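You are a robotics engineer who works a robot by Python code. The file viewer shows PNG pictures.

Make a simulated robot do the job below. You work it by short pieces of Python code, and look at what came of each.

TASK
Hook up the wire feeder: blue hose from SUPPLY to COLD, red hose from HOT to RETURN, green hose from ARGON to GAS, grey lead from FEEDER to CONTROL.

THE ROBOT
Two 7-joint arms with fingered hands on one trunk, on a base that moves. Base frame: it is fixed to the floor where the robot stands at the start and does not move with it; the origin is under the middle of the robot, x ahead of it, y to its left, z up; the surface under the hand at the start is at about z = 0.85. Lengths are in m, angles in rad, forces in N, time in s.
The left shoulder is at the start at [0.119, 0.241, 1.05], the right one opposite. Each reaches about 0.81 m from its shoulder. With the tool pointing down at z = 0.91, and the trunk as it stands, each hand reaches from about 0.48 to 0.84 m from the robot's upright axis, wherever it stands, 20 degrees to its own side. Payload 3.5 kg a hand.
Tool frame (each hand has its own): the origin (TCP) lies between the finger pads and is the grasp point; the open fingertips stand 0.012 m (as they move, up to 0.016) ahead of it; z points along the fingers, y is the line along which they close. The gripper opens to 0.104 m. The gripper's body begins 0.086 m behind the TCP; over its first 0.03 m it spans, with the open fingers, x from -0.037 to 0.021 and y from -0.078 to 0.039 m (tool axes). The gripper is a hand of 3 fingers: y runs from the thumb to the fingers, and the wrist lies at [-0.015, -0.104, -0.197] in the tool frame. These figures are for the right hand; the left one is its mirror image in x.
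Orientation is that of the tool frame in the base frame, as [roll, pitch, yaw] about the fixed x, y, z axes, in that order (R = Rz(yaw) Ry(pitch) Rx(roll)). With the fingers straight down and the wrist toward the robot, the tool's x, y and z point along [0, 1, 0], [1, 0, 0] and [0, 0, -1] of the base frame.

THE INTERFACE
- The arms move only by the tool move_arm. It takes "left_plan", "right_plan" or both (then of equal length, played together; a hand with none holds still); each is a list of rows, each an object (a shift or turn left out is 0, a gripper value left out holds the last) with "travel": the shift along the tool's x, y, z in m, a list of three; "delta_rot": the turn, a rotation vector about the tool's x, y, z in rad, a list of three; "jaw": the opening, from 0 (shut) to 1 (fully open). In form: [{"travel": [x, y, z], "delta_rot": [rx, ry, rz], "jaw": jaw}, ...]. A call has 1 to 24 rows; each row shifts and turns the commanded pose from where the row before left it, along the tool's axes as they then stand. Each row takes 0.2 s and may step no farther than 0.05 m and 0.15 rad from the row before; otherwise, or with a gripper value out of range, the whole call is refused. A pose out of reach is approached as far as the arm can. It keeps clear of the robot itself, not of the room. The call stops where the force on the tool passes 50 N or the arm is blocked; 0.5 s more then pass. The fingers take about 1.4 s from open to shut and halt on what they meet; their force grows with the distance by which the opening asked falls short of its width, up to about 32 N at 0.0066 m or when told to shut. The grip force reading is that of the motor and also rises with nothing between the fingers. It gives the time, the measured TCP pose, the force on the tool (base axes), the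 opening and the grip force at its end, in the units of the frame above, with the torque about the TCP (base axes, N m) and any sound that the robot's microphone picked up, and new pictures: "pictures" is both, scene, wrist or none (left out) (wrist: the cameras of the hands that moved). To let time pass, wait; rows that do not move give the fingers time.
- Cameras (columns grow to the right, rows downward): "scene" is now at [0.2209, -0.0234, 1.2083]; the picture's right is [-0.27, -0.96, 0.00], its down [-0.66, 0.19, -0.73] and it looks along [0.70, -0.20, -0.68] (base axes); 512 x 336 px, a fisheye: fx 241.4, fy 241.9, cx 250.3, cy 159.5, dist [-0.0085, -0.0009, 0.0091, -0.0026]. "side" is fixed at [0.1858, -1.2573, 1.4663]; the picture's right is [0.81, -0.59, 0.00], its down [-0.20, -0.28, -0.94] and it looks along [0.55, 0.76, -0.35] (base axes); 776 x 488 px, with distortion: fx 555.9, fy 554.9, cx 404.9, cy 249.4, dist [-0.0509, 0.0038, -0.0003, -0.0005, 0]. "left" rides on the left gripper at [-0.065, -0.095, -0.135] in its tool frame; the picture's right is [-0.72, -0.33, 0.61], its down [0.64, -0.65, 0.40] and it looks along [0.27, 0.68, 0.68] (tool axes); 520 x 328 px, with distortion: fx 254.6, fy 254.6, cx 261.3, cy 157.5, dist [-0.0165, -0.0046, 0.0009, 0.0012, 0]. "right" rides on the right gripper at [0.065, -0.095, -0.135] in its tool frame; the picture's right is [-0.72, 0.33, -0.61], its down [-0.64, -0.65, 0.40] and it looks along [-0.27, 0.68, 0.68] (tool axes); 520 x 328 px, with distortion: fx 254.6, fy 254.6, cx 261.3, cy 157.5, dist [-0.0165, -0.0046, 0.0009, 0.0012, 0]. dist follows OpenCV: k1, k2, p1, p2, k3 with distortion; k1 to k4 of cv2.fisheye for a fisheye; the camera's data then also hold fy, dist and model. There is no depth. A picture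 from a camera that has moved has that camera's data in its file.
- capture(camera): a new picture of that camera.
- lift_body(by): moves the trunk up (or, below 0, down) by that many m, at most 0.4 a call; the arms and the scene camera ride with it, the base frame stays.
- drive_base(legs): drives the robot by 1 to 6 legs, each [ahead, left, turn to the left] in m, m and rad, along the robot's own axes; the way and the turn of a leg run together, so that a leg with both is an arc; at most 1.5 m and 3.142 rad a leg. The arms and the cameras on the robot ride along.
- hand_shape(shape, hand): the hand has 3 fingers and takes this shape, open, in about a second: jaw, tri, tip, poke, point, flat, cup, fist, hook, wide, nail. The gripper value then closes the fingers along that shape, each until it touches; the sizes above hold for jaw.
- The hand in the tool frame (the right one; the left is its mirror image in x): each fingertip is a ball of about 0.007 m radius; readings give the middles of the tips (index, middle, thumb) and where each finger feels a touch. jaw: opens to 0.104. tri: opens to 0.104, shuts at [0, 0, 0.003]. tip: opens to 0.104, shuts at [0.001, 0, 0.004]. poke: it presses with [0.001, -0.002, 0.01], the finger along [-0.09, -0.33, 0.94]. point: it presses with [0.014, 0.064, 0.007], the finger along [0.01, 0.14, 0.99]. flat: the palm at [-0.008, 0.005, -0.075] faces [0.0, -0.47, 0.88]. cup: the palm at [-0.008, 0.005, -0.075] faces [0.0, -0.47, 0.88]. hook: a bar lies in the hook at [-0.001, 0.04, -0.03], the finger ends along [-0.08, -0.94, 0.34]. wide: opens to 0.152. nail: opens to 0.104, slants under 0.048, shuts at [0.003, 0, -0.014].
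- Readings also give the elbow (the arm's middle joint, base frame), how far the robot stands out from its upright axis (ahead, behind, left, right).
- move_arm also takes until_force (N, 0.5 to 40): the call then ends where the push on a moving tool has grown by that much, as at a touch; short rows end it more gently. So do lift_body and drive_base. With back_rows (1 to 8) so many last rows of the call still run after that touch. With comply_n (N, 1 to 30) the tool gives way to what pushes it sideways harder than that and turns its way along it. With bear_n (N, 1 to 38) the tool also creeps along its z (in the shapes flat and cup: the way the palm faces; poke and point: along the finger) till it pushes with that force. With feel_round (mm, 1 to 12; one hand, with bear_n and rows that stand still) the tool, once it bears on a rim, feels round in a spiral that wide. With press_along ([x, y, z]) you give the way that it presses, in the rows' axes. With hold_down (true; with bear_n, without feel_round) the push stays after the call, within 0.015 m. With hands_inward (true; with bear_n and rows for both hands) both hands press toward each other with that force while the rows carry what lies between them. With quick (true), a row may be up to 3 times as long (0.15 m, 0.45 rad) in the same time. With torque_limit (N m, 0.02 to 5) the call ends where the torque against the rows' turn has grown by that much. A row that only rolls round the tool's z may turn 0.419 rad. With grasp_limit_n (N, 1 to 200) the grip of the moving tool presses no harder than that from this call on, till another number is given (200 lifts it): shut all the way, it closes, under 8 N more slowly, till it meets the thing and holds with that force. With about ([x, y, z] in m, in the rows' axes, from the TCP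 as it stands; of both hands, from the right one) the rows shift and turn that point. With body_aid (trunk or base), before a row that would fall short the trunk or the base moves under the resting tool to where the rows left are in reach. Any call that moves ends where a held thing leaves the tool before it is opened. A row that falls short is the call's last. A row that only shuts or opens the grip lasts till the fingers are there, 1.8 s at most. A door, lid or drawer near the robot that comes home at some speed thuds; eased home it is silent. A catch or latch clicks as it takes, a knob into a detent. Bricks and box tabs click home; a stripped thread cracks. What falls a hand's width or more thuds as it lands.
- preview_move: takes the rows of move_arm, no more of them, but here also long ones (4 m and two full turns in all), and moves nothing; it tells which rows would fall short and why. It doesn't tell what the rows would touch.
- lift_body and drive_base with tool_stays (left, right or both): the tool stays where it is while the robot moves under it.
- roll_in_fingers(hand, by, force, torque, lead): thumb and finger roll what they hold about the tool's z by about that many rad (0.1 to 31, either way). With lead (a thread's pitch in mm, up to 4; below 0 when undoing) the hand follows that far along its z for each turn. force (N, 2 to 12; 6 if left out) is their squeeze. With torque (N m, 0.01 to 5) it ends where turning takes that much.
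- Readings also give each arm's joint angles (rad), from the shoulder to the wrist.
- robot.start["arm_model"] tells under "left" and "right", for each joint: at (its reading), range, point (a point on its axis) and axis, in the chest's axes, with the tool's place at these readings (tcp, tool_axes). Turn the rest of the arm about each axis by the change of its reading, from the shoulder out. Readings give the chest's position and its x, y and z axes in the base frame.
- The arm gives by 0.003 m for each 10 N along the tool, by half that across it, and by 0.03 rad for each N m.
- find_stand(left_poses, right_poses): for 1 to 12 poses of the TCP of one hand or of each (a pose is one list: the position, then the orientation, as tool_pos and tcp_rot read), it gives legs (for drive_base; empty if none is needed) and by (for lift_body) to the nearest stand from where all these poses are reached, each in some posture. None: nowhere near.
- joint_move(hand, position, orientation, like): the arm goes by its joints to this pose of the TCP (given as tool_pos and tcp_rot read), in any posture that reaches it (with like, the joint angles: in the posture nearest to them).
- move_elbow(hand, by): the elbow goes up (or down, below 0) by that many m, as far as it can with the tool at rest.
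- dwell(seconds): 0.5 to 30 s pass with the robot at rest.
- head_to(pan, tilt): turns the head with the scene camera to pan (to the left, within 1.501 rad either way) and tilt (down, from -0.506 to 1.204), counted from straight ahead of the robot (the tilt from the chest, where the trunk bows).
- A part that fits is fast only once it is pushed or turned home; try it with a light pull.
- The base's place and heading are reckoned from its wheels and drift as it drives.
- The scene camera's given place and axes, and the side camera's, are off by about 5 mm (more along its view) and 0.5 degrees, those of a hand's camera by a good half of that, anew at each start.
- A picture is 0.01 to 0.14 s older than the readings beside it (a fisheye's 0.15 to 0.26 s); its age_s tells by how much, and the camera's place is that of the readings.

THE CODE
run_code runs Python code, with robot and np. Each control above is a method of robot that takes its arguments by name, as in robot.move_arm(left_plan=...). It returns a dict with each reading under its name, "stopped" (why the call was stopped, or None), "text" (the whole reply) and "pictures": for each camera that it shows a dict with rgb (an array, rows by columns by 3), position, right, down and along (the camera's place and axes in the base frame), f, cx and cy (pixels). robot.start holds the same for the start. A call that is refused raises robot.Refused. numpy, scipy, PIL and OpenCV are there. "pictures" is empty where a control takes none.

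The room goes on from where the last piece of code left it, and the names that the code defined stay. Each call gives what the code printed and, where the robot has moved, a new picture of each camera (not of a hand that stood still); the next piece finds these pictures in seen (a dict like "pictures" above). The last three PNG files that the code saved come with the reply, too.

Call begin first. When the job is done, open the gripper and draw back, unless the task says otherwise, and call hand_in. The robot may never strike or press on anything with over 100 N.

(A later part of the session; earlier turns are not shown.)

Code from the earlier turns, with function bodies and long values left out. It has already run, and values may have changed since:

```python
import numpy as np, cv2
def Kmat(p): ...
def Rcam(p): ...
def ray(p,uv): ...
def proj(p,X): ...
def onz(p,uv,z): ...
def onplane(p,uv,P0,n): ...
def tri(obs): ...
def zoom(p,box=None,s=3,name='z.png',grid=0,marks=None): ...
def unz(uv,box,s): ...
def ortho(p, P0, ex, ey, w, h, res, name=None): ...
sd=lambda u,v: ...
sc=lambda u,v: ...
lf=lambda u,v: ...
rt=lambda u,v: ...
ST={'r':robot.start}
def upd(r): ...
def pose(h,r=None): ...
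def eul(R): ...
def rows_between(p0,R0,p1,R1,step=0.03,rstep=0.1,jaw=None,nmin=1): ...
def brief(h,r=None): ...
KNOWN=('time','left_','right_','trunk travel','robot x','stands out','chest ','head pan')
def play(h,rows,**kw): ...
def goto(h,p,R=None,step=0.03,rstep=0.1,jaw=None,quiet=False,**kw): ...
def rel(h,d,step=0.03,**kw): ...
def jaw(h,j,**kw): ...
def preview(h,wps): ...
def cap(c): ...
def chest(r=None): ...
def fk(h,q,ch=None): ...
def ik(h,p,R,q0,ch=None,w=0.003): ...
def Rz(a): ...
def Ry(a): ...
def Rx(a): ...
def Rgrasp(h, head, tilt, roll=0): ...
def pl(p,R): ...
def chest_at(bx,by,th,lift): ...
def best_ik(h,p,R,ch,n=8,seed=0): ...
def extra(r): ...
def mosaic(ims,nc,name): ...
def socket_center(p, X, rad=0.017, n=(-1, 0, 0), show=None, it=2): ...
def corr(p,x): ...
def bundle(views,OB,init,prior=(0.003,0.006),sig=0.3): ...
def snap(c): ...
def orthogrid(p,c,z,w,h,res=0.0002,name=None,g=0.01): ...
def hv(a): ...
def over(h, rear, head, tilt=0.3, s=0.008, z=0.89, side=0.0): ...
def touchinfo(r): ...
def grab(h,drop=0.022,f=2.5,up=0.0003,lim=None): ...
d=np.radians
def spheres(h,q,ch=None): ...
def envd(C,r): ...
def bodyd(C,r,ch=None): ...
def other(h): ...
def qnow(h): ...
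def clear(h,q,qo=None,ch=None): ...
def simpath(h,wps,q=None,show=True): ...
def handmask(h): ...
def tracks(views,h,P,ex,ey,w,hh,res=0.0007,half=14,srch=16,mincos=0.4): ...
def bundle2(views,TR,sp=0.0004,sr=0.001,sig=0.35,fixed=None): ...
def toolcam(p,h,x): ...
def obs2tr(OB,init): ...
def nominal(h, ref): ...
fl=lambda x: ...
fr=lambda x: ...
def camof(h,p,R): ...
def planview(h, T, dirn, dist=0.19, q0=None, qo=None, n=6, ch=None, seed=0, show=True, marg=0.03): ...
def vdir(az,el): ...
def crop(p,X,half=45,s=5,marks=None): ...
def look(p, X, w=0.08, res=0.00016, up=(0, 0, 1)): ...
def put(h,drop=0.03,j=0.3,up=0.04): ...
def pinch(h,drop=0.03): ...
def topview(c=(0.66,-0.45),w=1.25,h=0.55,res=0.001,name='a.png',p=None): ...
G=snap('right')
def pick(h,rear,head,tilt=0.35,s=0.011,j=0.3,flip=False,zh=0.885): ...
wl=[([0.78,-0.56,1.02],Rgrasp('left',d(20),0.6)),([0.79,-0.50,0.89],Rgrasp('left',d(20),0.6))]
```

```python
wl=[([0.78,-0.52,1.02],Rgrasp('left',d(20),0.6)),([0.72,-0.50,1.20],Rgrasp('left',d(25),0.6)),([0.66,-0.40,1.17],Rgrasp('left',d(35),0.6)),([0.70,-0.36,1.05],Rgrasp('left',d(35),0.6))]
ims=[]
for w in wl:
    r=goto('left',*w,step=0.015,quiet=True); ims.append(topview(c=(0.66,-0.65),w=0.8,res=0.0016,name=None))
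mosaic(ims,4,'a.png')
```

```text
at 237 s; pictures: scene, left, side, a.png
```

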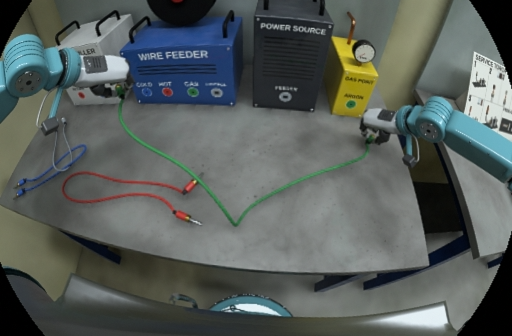

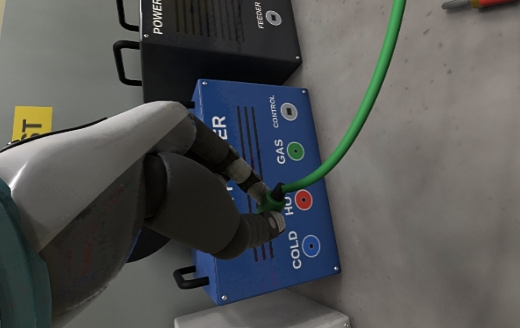

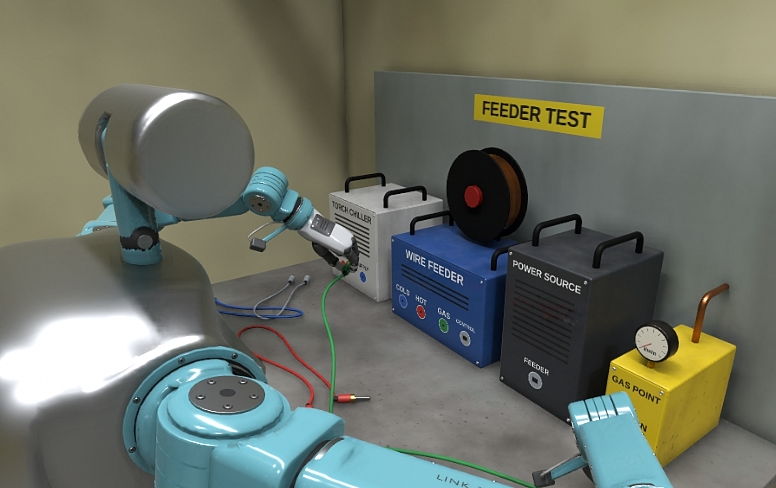

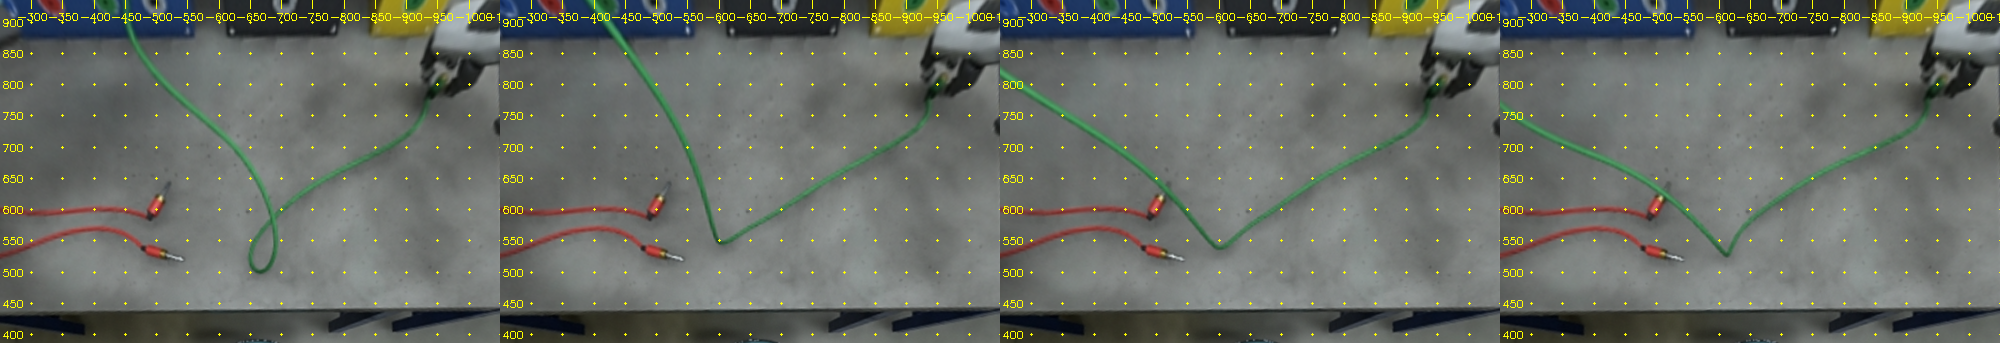

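```python
def touchinfo(r,h=None): print('   ',[l for l in r['text'].split('\n') if '_touch' in l and (h is None or l.startswith(h))])
def brief(h,r=None):
    r=r or ST['r']
    print(h,'t=%.1f'%r['time'],np.array(r[h+'_tool_pos']),np.array(r[h+'_tcp_rot']),'F',r[h+'_contact_force'],'gap',r[h+'_finger_gap'],'grip',r[h+'_grip_force'],'STOP' if r['stopped'] else '')
def extra(r):
    for l in r['text'].split('\n'):
        if l.strip() and not l.startswith(KNOWN) and 'joints allow a turn' not in l: print('   >>',l[:170].replace('the force on the tool changed by as much as was asked; the commanded pose now lies on the row\'s line, as far along as the tool got','force'))
ims=[]
put('right');rel('right',[-0.02,0,0.05],quiet=True)
ims.append(topview(c=(0.66,-0.68),w=0.8,res=0.0016,name=None))
goto('left',[0.76,-0.38,0.93],Rgrasp('left',d(35),0.6),step=0.012)
ims.append(topview(c=(0.66,-0.68),w=0.8,res=0.0016,name=None))
goto('left',[0.78,-0.47,0.885],Rgrasp('left',d(30),0.6),step=0.012)
ims.append(topview(c=(0.66,-0.68),w=0.8,res=0.0016,name=None))
mosaic(ims,3,'a.png')
```

```text
>> stopped in row 7 (right hand): force
right t=238.5 [ 0.7803 -0.9408  0.8631] [3.138 0.35  2.446] F [0.5, 0.2, 0.6] gap 0.0115 grip 17.2 STOP
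right t=240.2 [ 0.7804 -0.9408  0.8631] [3.138 0.35  2.446] F [-0.7, -0.1, 0.0] gap 0.0323 grip 0.1 
left t=245.0 [ 0.7604 -0.3815  0.932 ] [-3.139 -0.603  0.609] F [-0.7, -0.2, -0.5] gap 0.0152 grip 14.3 
left t=247.4 [ 0.7803 -0.4684  0.8831] [ 3.139 -0.6    0.53 ] F [-0.1, -0.1, -0.5] gap 0.0152 grip 14.4
at 248 s; pictures: scene, right, left, side, a.png
```

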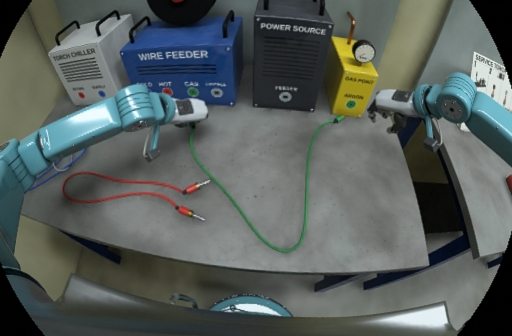

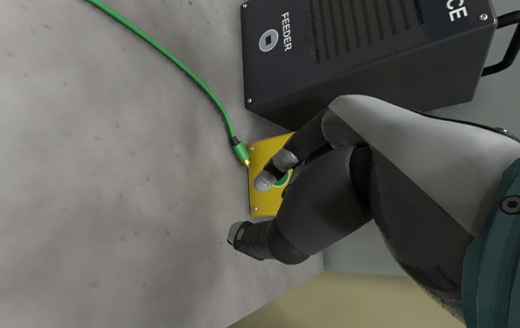

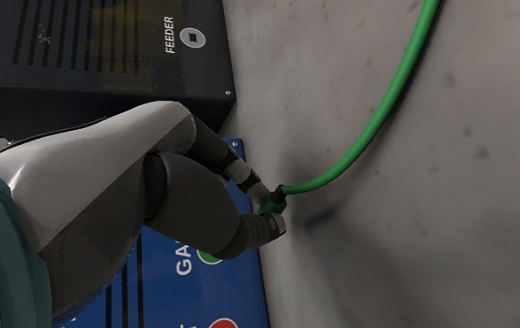

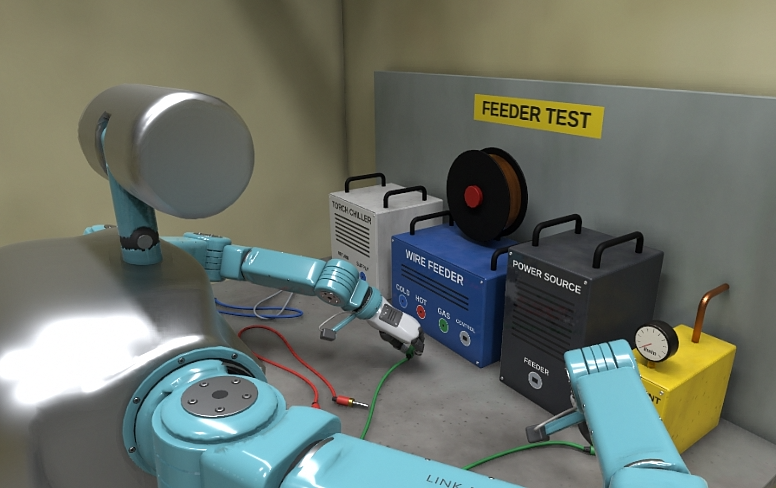

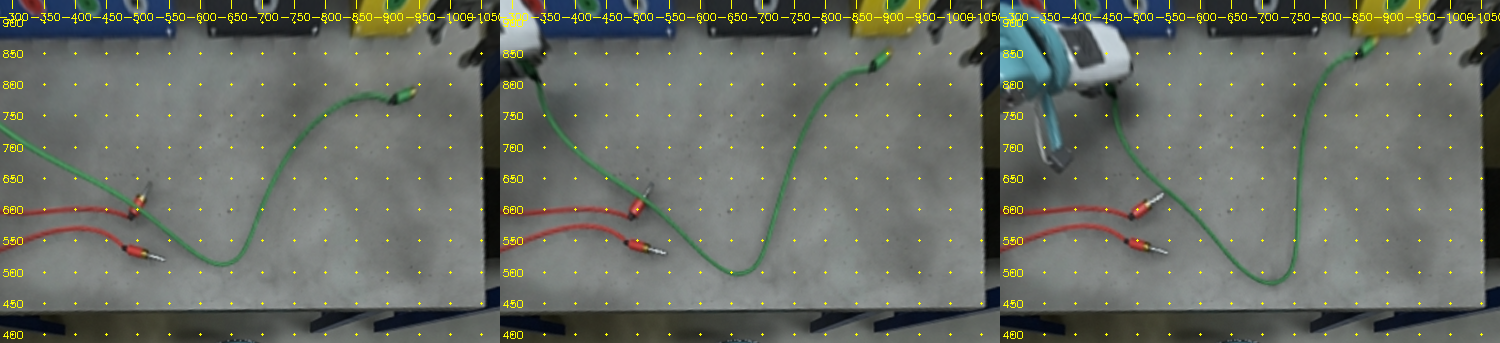

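```python
goto('left',[0.76,-0.50,0.88],Rgrasp('left',d(35),0.6),step=0.012)
put('left');rel('left',[-0.03,0.06,0.08],quiet=True)
r=upd(robot.dwell(seconds=3))
topview(c=(0.66,-0.68),w=0.8);
```

```text
left t=249.6 [ 0.7603 -0.5011  0.883 ] [ 3.14  -0.6    0.605] F [-0.5, 0.7, 0.0] gap 0.0152 grip 14.6 
   >> stopped in row 8 (left hand): force
left t=251.7 [ 0.7619 -0.5009  0.8676] [ 3.13  -0.603  0.61 ] F [0.7, 0.3, 7.2] gap 0.0175 grip 19.6 STOP
left t=253.8 [ 0.7619 -0.5012  0.8681] [ 3.132 -0.601  0.608] F [0.0, 0.6, 0.5] gap 0.0312 grip 0.1
at 259 s; pictures: scene, left, side, a.png
```

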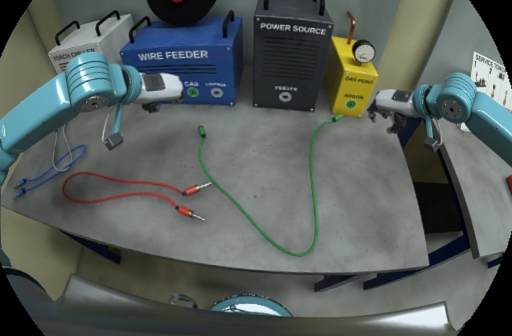

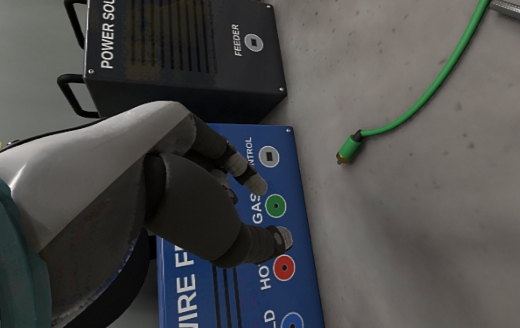

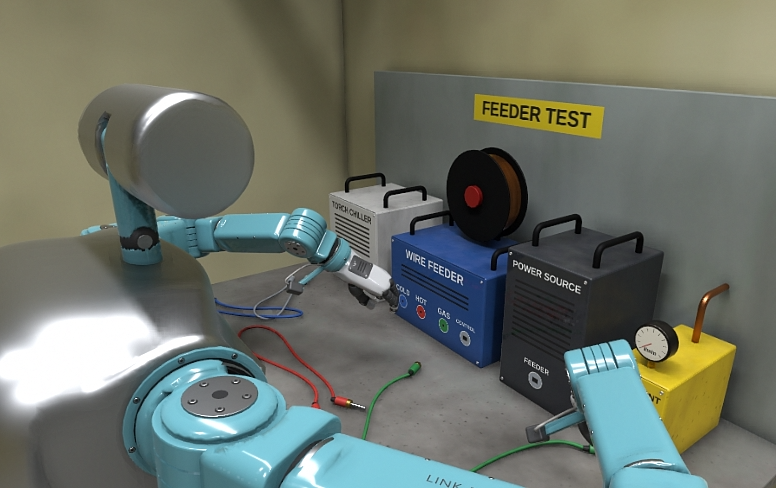

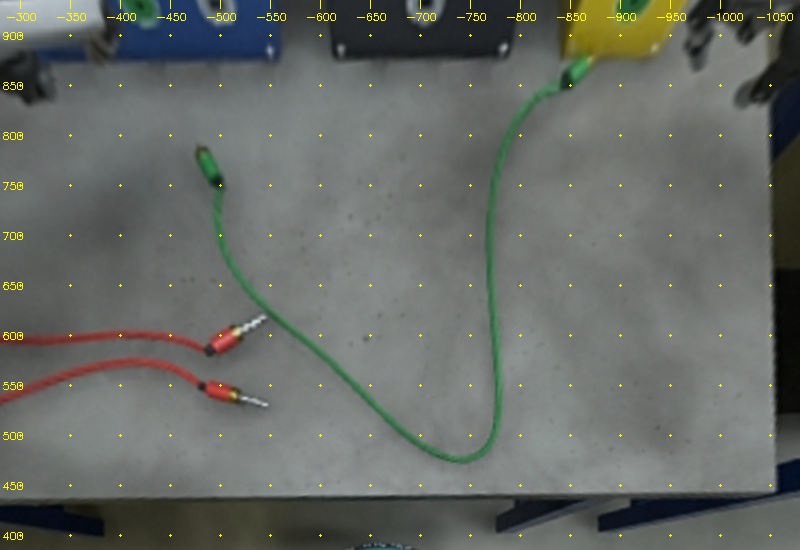

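```python
goto('right',[0.68,-0.90,1.03],Rgrasp('right',d(-40),0.35))
print(ST['r']['left_elbow'],ST['r']['right_elbow'])
r=upd(robot.drive_base(legs=[[0,0.42,0]])); extra(r); print(r['robot x, y, heading'],r['left_elbow'])
r=upd(robot.head_to(pan=0.15,tilt=0.95))
goto('left',[0.745,0.09,0.93],Rgrasp('left',d(52),0.35),jaw=0.27)
G=snap('left')
orthogrid(G,[0.78,0.06],0.8575,0.12,0.12,name='a.png');
```

```text
right t=260.5 [ 0.6799 -0.9012  1.0303] [3.139 0.348 2.444] F [-0.3, 0.2, 0.9] gap 0.0323 grip 0.0 
[0.443, -0.1775, 1.1171] [0.4213, -1.1783, 1.186]
[0.203, -0.2437, 0.01] [0.4355, 0.2498, 1.1165]
left t=265.7 [0.744  0.0898 0.9305] [-3.141 -0.35   0.911] F [-0.6, 0.4, 0.5] gap 0.0267 grip 0.0
at 266 s; pictures: scene, right, left, side, a.png
```

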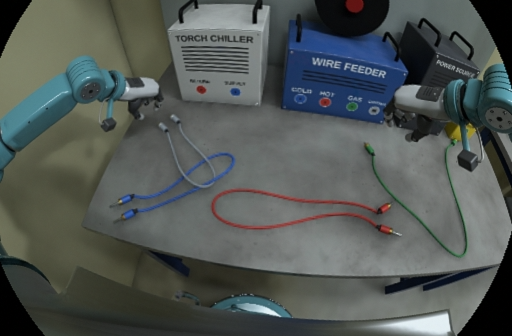

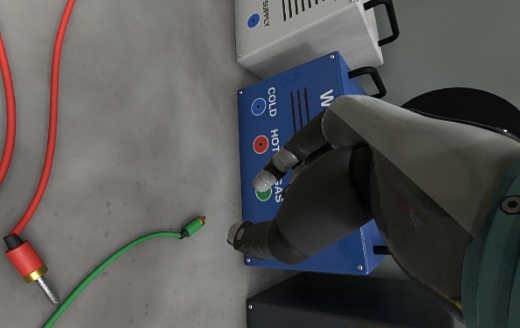

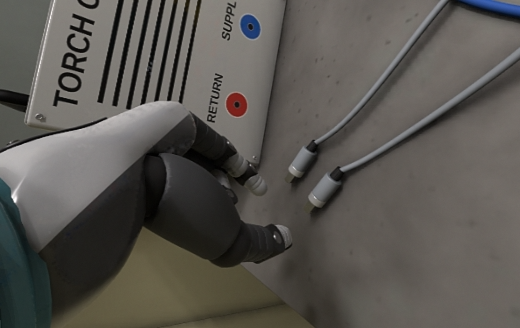

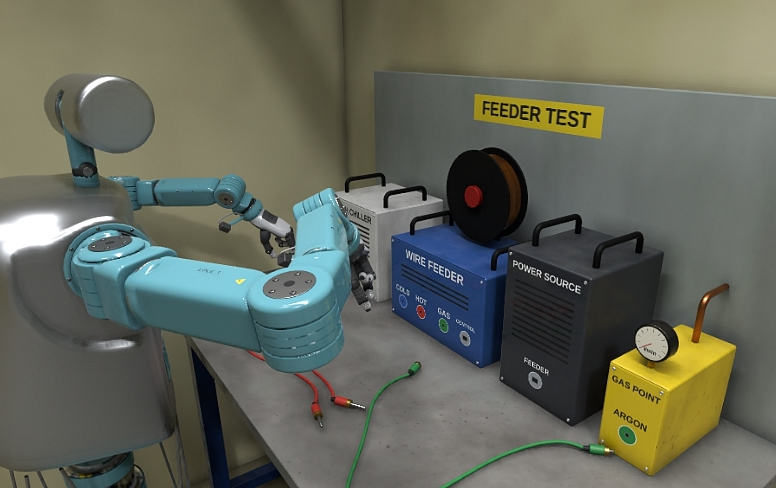

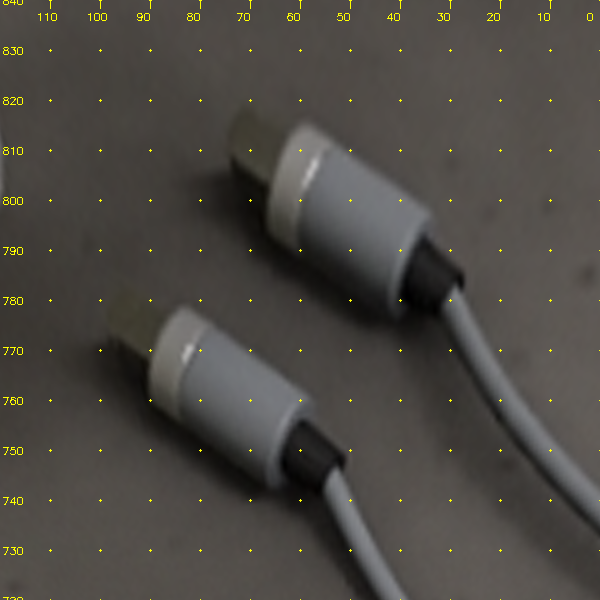

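```python
GG0=G
if pick('left',[0.7502,0.0626],d(56),j=0.27):
    rel('left',[0,0,0.05],step=0.01,quiet=True)
    wl=[([0.68,0.0,1.03],Rgrasp('left',d(75),0.35)),([0.62,-0.16,1.08],Rgrasp('left',d(85),0.35))]
    simpath('left',wl)
    ims=[]
    for w in wl:
        r=goto('left',*w,step=0.015); ims.append(topview(c=(0.66,-0.1),w=0.6,res=0.001,name=None))
    mosaic(ims,2,'a.png')
```

```text
>> stopped in row 10 (left hand): force
left t=269.7 [0.7567 0.0704 0.8619] [ 3.138 -0.352  0.976] F [1.1, -0.3, -0.2] gap 0.0292 grip 0.1 STOP
    ['left_touch: [-, -, [-0.0033, -0.0256, 0.0129]]']
left t=271.2 [0.7575 0.0734 0.8632] [ 3.138 -0.352  0.976] F [-0.2, -0.2, 0.4] gap 0.0094 grip 32.2 
    ['left_touch: [[0.0, 0.0085, 0.0041], -, [0.0001, -0.007, 0.003]]']
  q [ 1.44  0.91 -1.07  2.28  0.89 -1.76  0.75] err 0.0000 clear env/arm/body [0.08  0.335 0.135]
  q [ 1.98  0.32 -1.45  2.15  1.25 -1.99  1.49] err 0.0000 clear env/arm/body [0.181 0.172 0.026]
left t=275.7 [0.6812 0.0023 1.0318] [ 3.139 -0.35   1.311] F [-0.2, -0.7, -0.2] gap 0.0091 grip 32.4 
left t=279.0 [ 0.62   -0.1619  1.0769] [-3.135 -0.352  1.48 ] F [-0.6, 0.4, -0.9] gap 0.0091 grip 32.3
at 279 s; pictures: scene, left, side, a.png
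```

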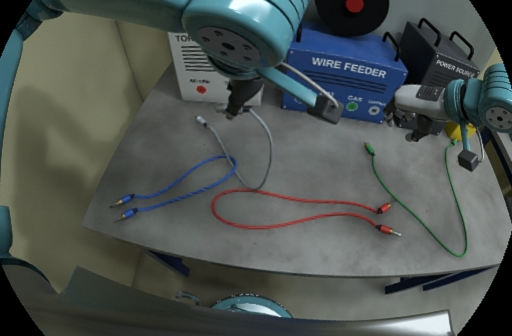

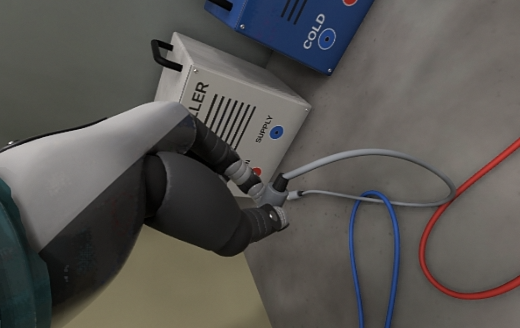

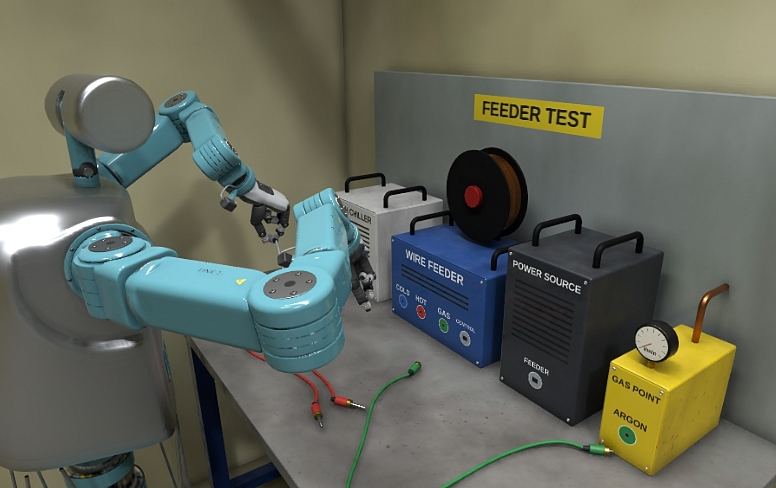

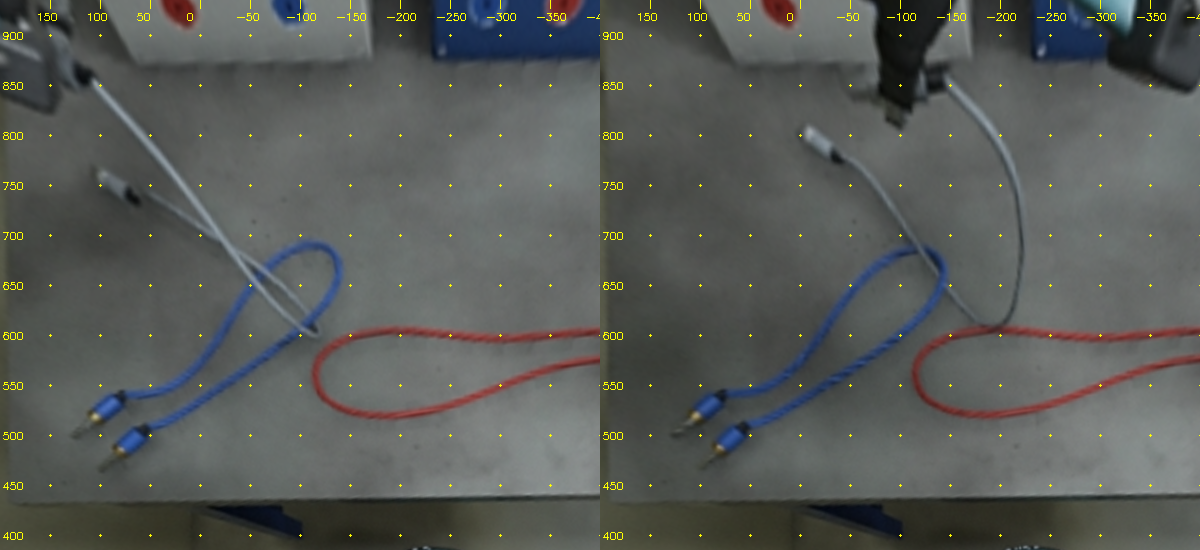

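```python
goto('right',[0.68,-0.56,1.05],Rgrasp('right',d(-40),0.35),quiet=True)
ims=[]
goto('left',[0.68,-0.20,1.05],Rgrasp('left',d(70),0.35),step=0.015)
for i in range(3):
    r=upd(robot.drive_base(legs=[[0,-0.09,0]])); extra(r)
    ims.append(topview(c=(0.66,-0.2),w=0.65,res=0.001,name=None))
brief('left');print(r['robot x, y, heading'])
mosaic(ims,3,'a.png')
```

```text
left t=282.8 [ 0.6817 -0.1998  1.0498] [-3.141 -0.354  1.223] F [0.6, -0.1, -0.2] gap 0.0076 grip 31.9 
   >> stopped in leg 1: the held thing left the tool; the commanded pose is now the measured one
left t=288.6 [ 0.6828 -0.3848  1.0489] [-3.141 -0.354  1.223] F [-0.5, 0.7, 0.3] gap 0.0 grip 31.4 STOP
[0.2094, -0.426, 0.004]
at 289 s; pictures: scene, right, left, side, a.png
```

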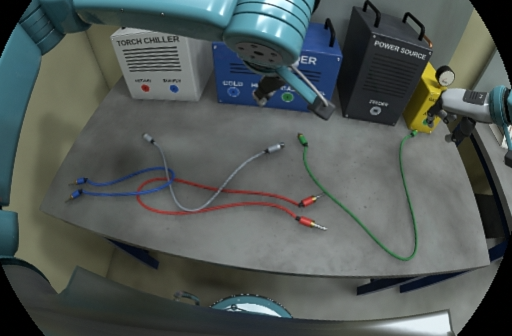

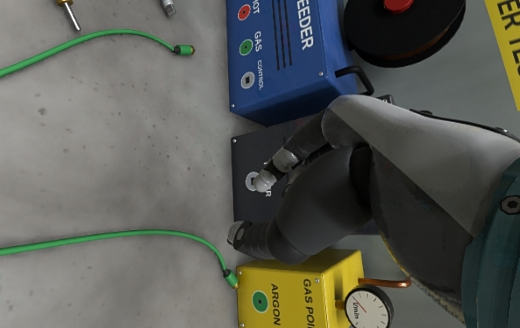

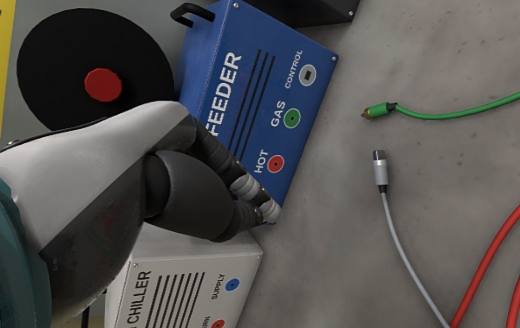

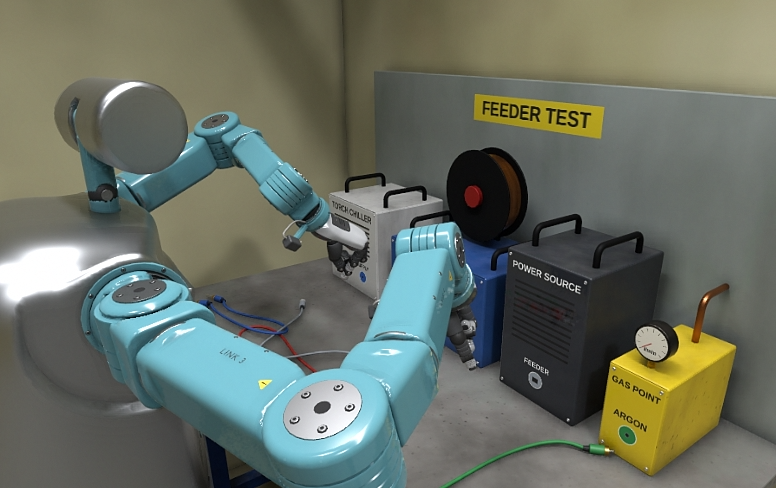

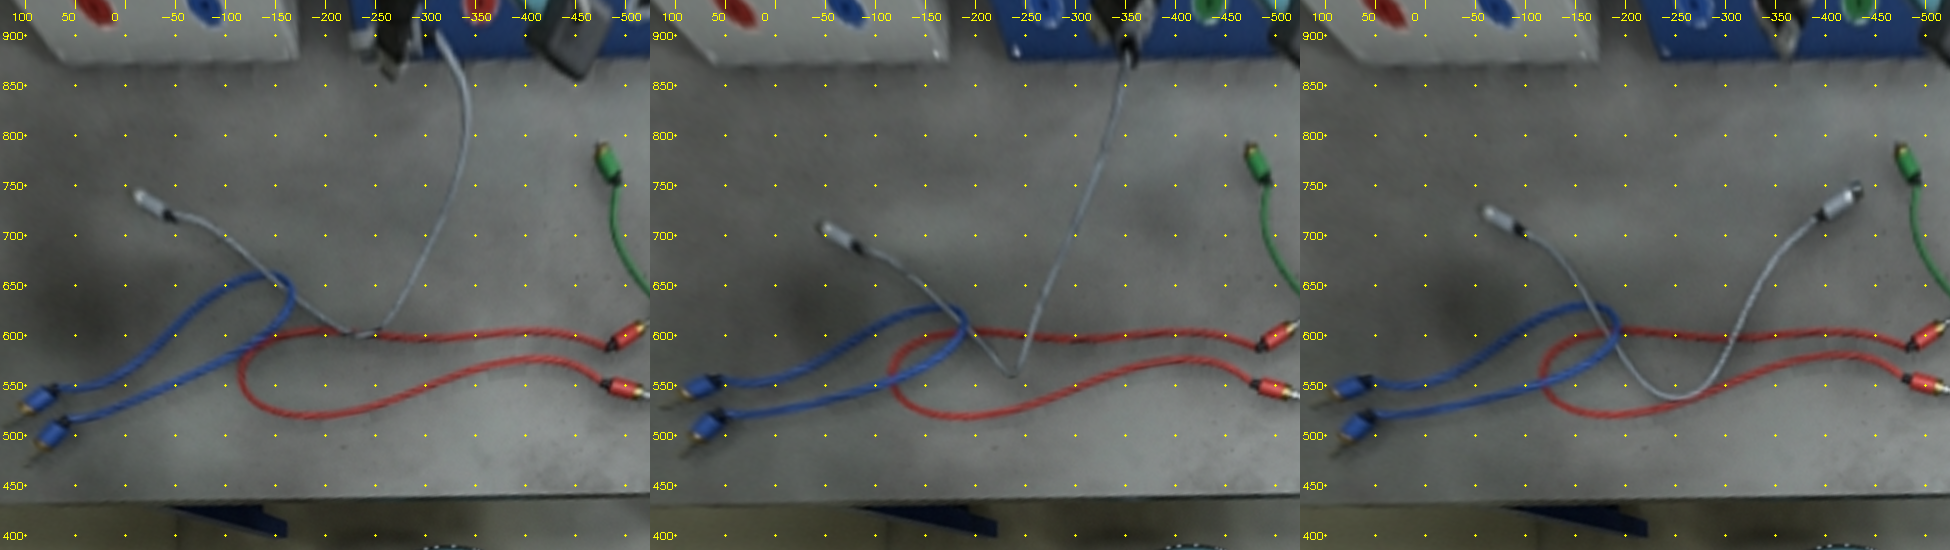

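```python
def squeeze(h,target=14):
    r=play(h,[{'jaw':0.0}],grasp_limit_n=target+1)
    g=r[h+'_grip_force']
    r=play(h,[{'jaw':0.0},{'jaw':0.0}]);g2=r[h+'_grip_force'];print('   grip',g,g2,'gap',r[h+'_finger_gap'])
    return r
def pinch(h,drop=0.03):
    r=rel(h,[0,0,-drop],step=0.003,until_force=3);touchinfo(r,h)
    if not r['stopped'] or r[h+'_tool_pos'][2]>0.867: print('odd height');return False
    r=squeeze(h);brief(h);touchinfo(r,h)
    return r[h+'_finger_gap']>0.005
goto('left',[0.66,-0.12,1.02],Rgrasp('left',d(60),0.35),jaw=0.3,quiet=True)
goto('right',[0.73,-0.46,0.93],Rgrasp('right',d(-55),0.35),jaw=0.3)
G=snap('right')
orthogrid(G,[0.735,-0.42],0.8575,0.12,0.12,name='a.png');
```

```text
right t=295.8 [ 0.731  -0.4601  0.9278] [-3.138  0.355  2.181] F [-0.6, -0.5, -0.2] gap 0.0323 grip 0.1
at 296 s; pictures: scene, right, left, side, a.png
```

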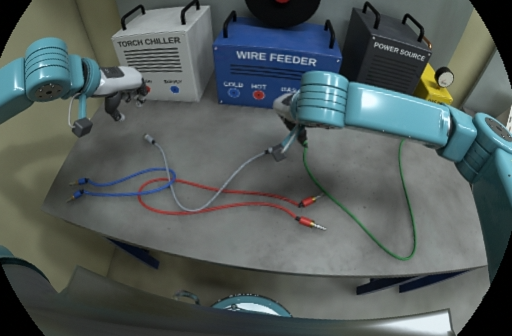

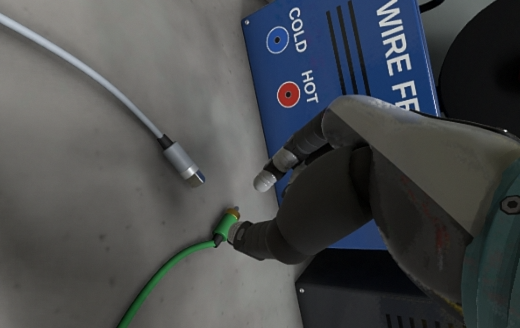

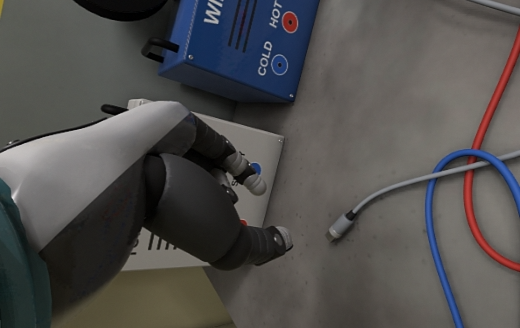

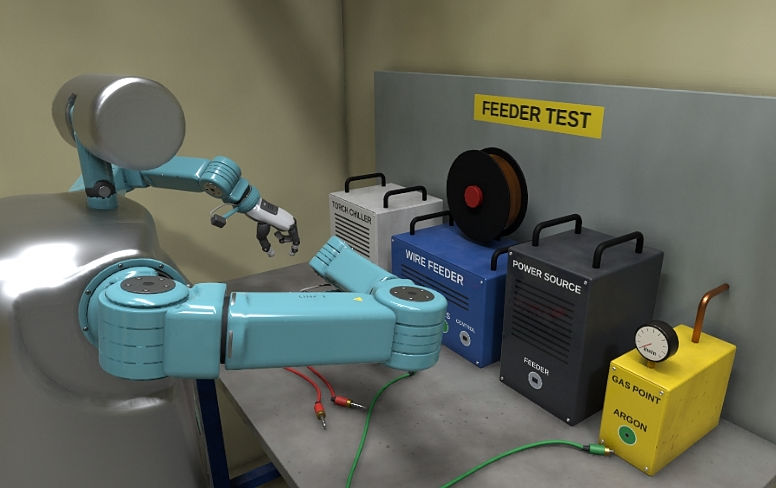

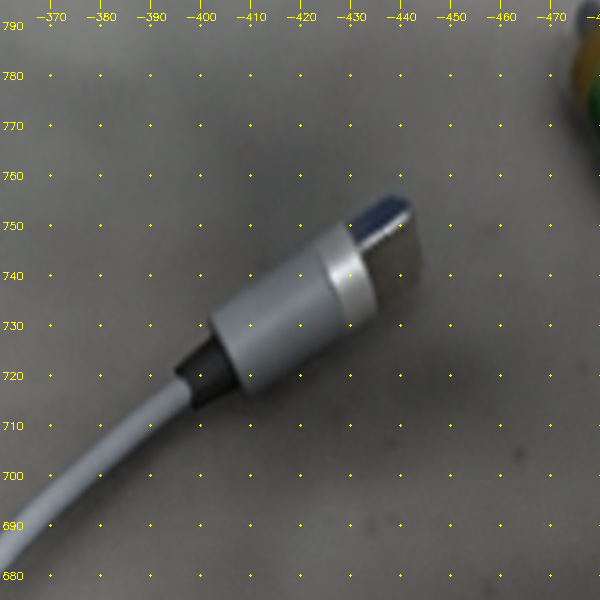

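```python
if pick('right',[0.723,-0.4055],d(-55)):
    rel('right',[0,0,0.03],step=0.01)
    r=upd(robot.dwell(seconds=2));brief('right');touchinfo(r)
    ims=[]
    for y in [-0.52,-0.62]:
        r=goto('right',[0.72,y,0.915],Rgrasp('right',d(-65),0.35),step=0.012)
        ims.append(topview(c=(0.66,-0.25),w=0.75,res=0.001,name=None))
        if r['stopped']: break
    mosaic(ims,2,'a.png')
```

```text
>> stopped in row 10 (right hand): force
right t=299.8 [ 0.7268 -0.4134  0.8631] [3.139 0.347 2.187] F [0.1, -0.5, 1.8] gap 0.0308 grip 0.0 STOP
    ['right_touch: [-, -, [0.0035, -0.0264, 0.012]]']
   grip 0.1 7.1 gap 0.0122
right t=301.6 [ 0.7267 -0.4137  0.8629] [3.139 0.347 2.187] F [-0.8, -0.2, 1.3] gap 0.0122 grip 7.1 
    ['right_touch: [[0.001, 0.008, 0.0054], -, [-0.0021, -0.0082, 0.003]]']
right t=302.6 [ 0.726  -0.414   0.8925] [3.139 0.346 2.187] F [-0.6, 0.3, -1.2] gap 0.0133 grip 7.2 
right t=304.7 [ 0.726  -0.414   0.8924] [3.139 0.348 2.187] F [-0.1, 0.1, -0.6] gap 0.013 grip 6.9 
    ['right_touch: [[0.0009, 0.0084, 0.0039], -, [0.0006, -0.0088, 0.0028]]']
right t=307.2 [ 0.7209 -0.5189  0.9159] [3.14  0.349 2.002] F [0.6, 1.2, -0.4] gap 0.013 grip 7.0 
right t=309.4 [ 0.7188 -0.6212  0.9155] [3.137 0.35  2.009] F [-0.3, 1.1, 0.7] gap 0.0126 grip 7.1
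at 310 s; pictures: scene, right, side, a.png
```

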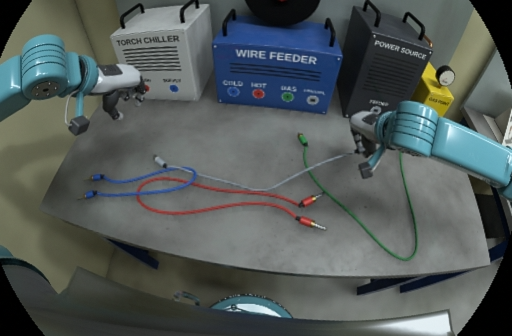

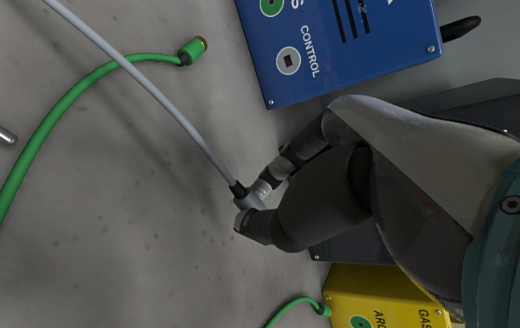

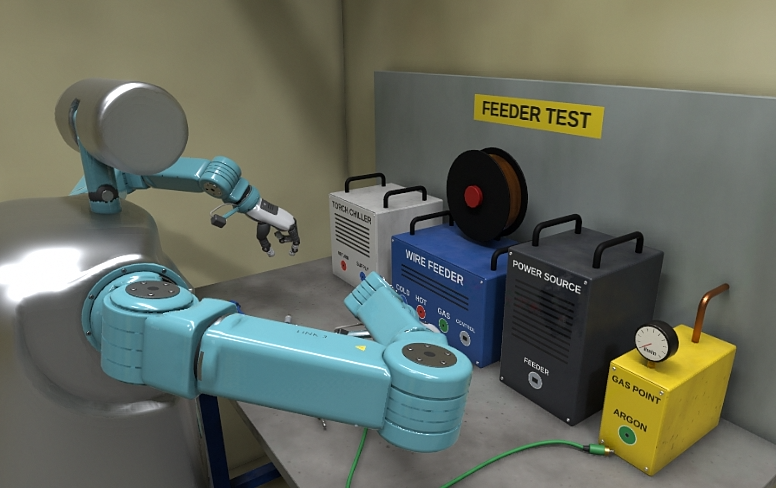

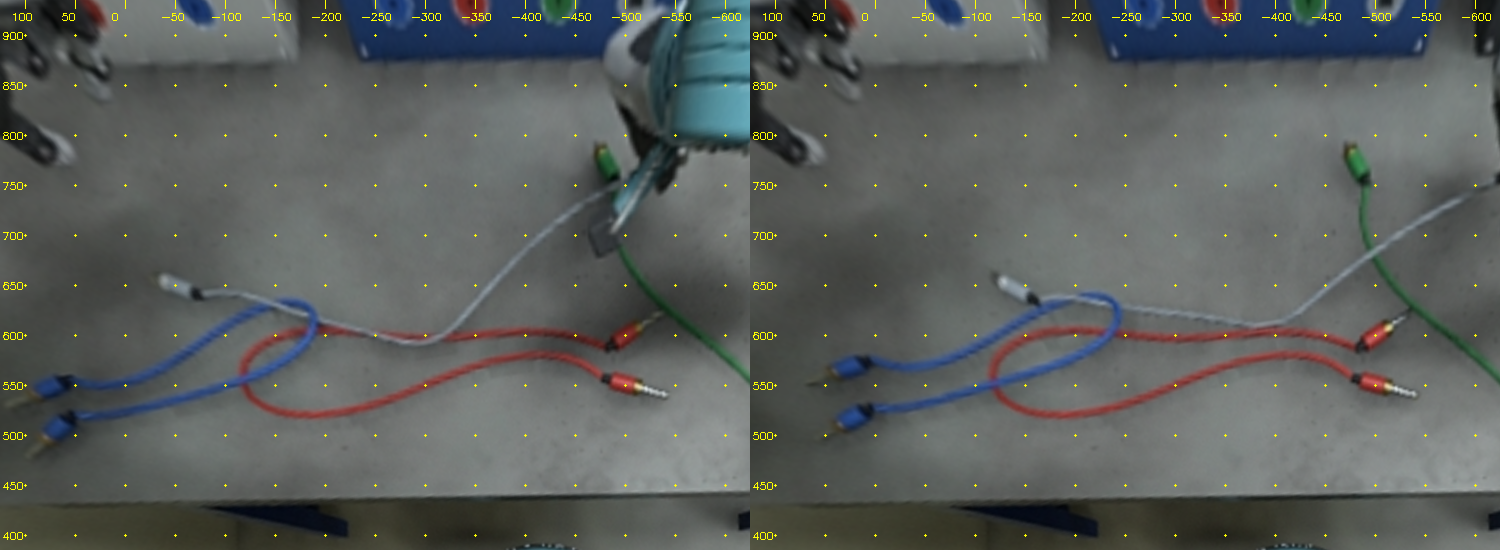

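```python
ims=[]
for p in [[0.74,-0.68,0.95],[0.74,-0.75,0.97]]:
    r=goto('right',p,Rgrasp('right',d(-65),0.35),step=0.008)
    ims.append(topview(c=(0.66,-0.28),w=0.75,res=0.001,name=None))
    if r['stopped']: break
mosaic(ims,2,'a.png')
```

```text
right t=312.9 [ 0.7418 -0.6782  0.9484] [-3.137  0.347  2.003] F [-0.9, 0.9, 0.0] gap 0.0126 grip 7.2 
right t=315.6 [ 0.7402 -0.7514  0.9707] [-3.141  0.354  2.01 ] F [0.2, 0.7, -0.7] gap 0.0126 grip 6.8
at 316 s; pictures: scene, right, side, a.png
```

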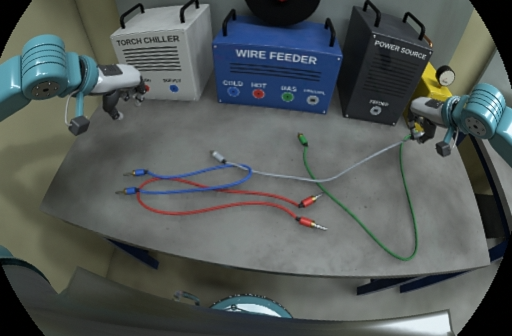

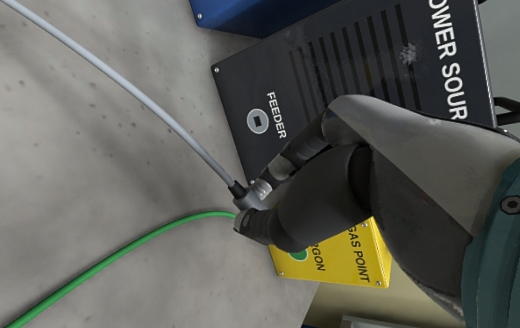

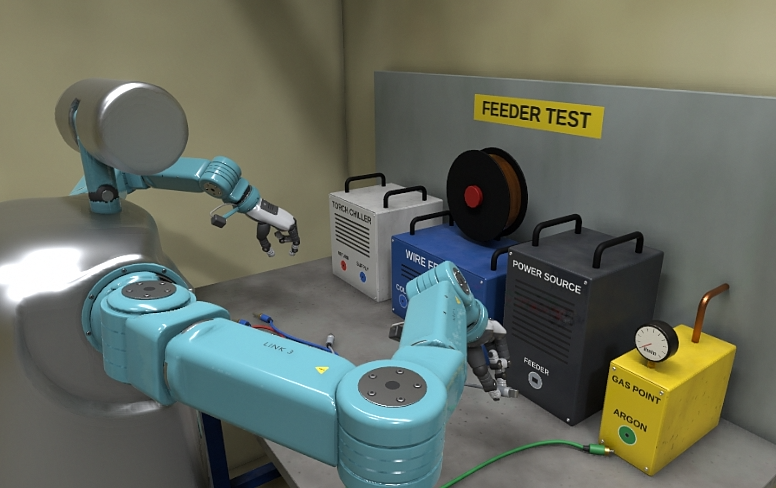

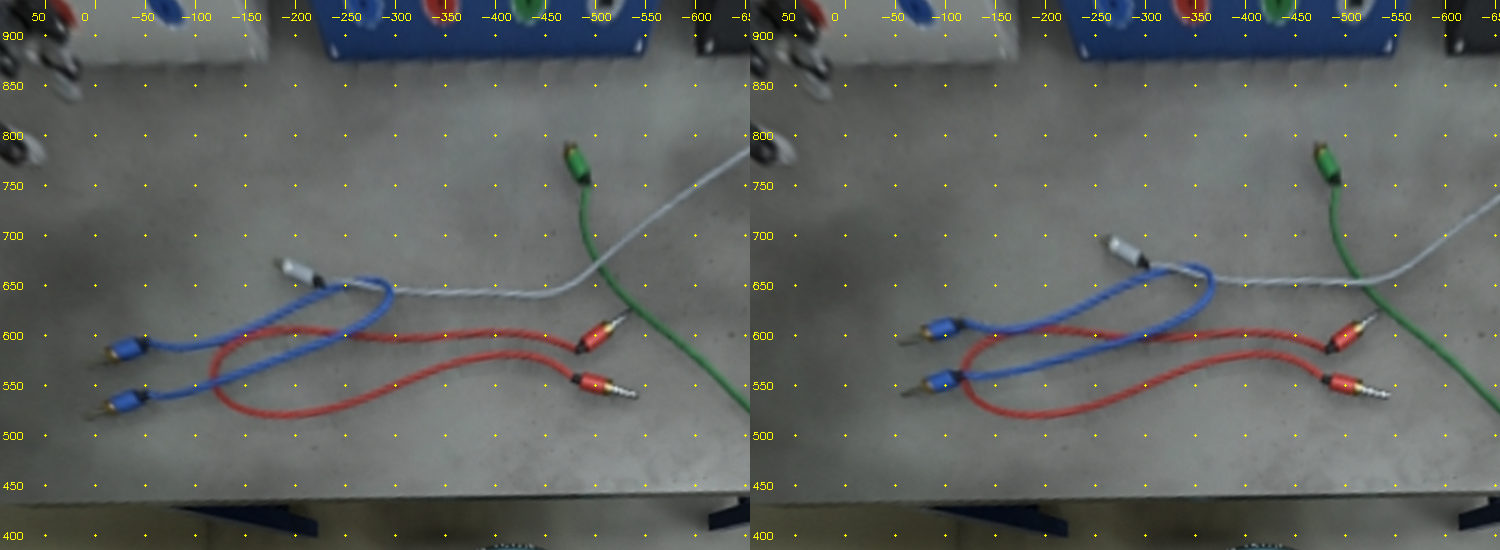

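```python
wl=[([0.60,-0.07,1.0],Rgrasp('left',d(85),0.35)),([0.555,-0.07,0.93],Rgrasp('left',d(103),0.35)),([0.555,-0.095,0.863],Rgrasp('left',d(103),0.35))]
print(ST['r']['left_joint angles'],ST['r']['chest position'])
simpath('left',wl);preview('left',wl)
```

```text
[2.135, 1.342, -1.869, 2.358, 1.1, -1.147, 0.487] [0.261, -0.4266, 1.1763]
  q [ 2.09  1.46 -1.86  2.49  0.97 -1.44  0.85] err 0.0120 clear env/arm/body [0.14  0.486 0.144]
  q [ 1.74  1.33 -1.84  2.49  0.73 -1.64  1.31] err 0.0359 clear env/arm/body [0.062 0.462 0.135]
  q [ 1.43  1.19 -1.85  2.49  0.43 -1.69  1.52] err 0.0287 clear env/arm/body [-0.006  0.448  0.104]
left hand would fall short: row 1, 2, 3 (row 1: joint 4 at its end (1 is at the shoulder); short by 0.02 m and 0.105 rad; the last pose is in reach with the trunk moved by 0.05 m; with body_aid the robot looks for a place from which the rows are in reach)
left fingertips at the last pose, as now bent (base frame): [[0.576, -0.088, 0.86], [0.554, -0.103, 0.911], [0.531, -0.099, 0.861]]
at 316 s; pictures: scene, side
```

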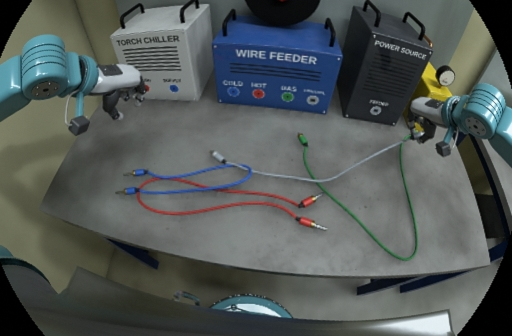

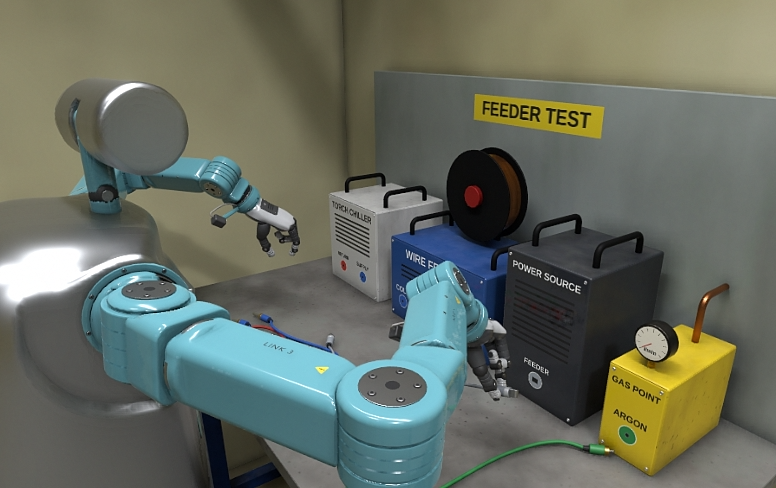

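```python
r=upd(robot.lift_body(by=0.10,tool_stays='both'));extra(r);brief('left');brief('right');print(r['chest position'])
simpath('left',wl)
goto('left',*wl[0]);goto('left',*wl[1],jaw=0.33);print(ST['r']['left_joint angles'])
G=snap('left')
orthogrid(G,[0.575,-0.095],0.859,0.14,0.14,name='a.png');
```

```text
left t=317.9 [ 0.6614 -0.121   1.0193] [ 3.131 -0.349  1.054] F [-0.6, -0.2, -0.5] gap 0.0317 grip 0.2 
right t=317.9 [ 0.7405 -0.7505  0.9678] [-3.141  0.352  2.008] F [-0.4, -0.1, -1.0] gap 0.0126 grip 6.9 
[0.235, -0.4276, 1.2747]
  q [ 1.78  1.37 -2.07  2.41  0.56 -1.26  1.08] err 0.0000 clear env/arm/body [0.139 0.485 0.158]
  q [ 1.54  1.21 -2.14  2.4   0.36 -1.5   1.57] err 0.0000 clear env/arm/body [0.069 0.464 0.125]
  q [ 1.36  1.01 -2.17  2.23  0.25 -1.5   1.75] err 0.0000 clear env/arm/body [0.002 0.45  0.112]
left t=319.4 [ 0.601  -0.0691  1.0008] [-3.142 -0.352  1.484] F [0.1, -0.3, -0.3] gap 0.0317 grip 0.1 
left t=320.7 [ 0.5536 -0.0722  0.9307] [ 3.14  -0.353  1.798] F [0.3, 0.8, 0.4] gap 0.0353 grip 0.0 
[1.504, 1.206, -2.115, 2.395, 0.344, -1.513, 1.576]
at 321 s; pictures: scene, left, side, a.png
```

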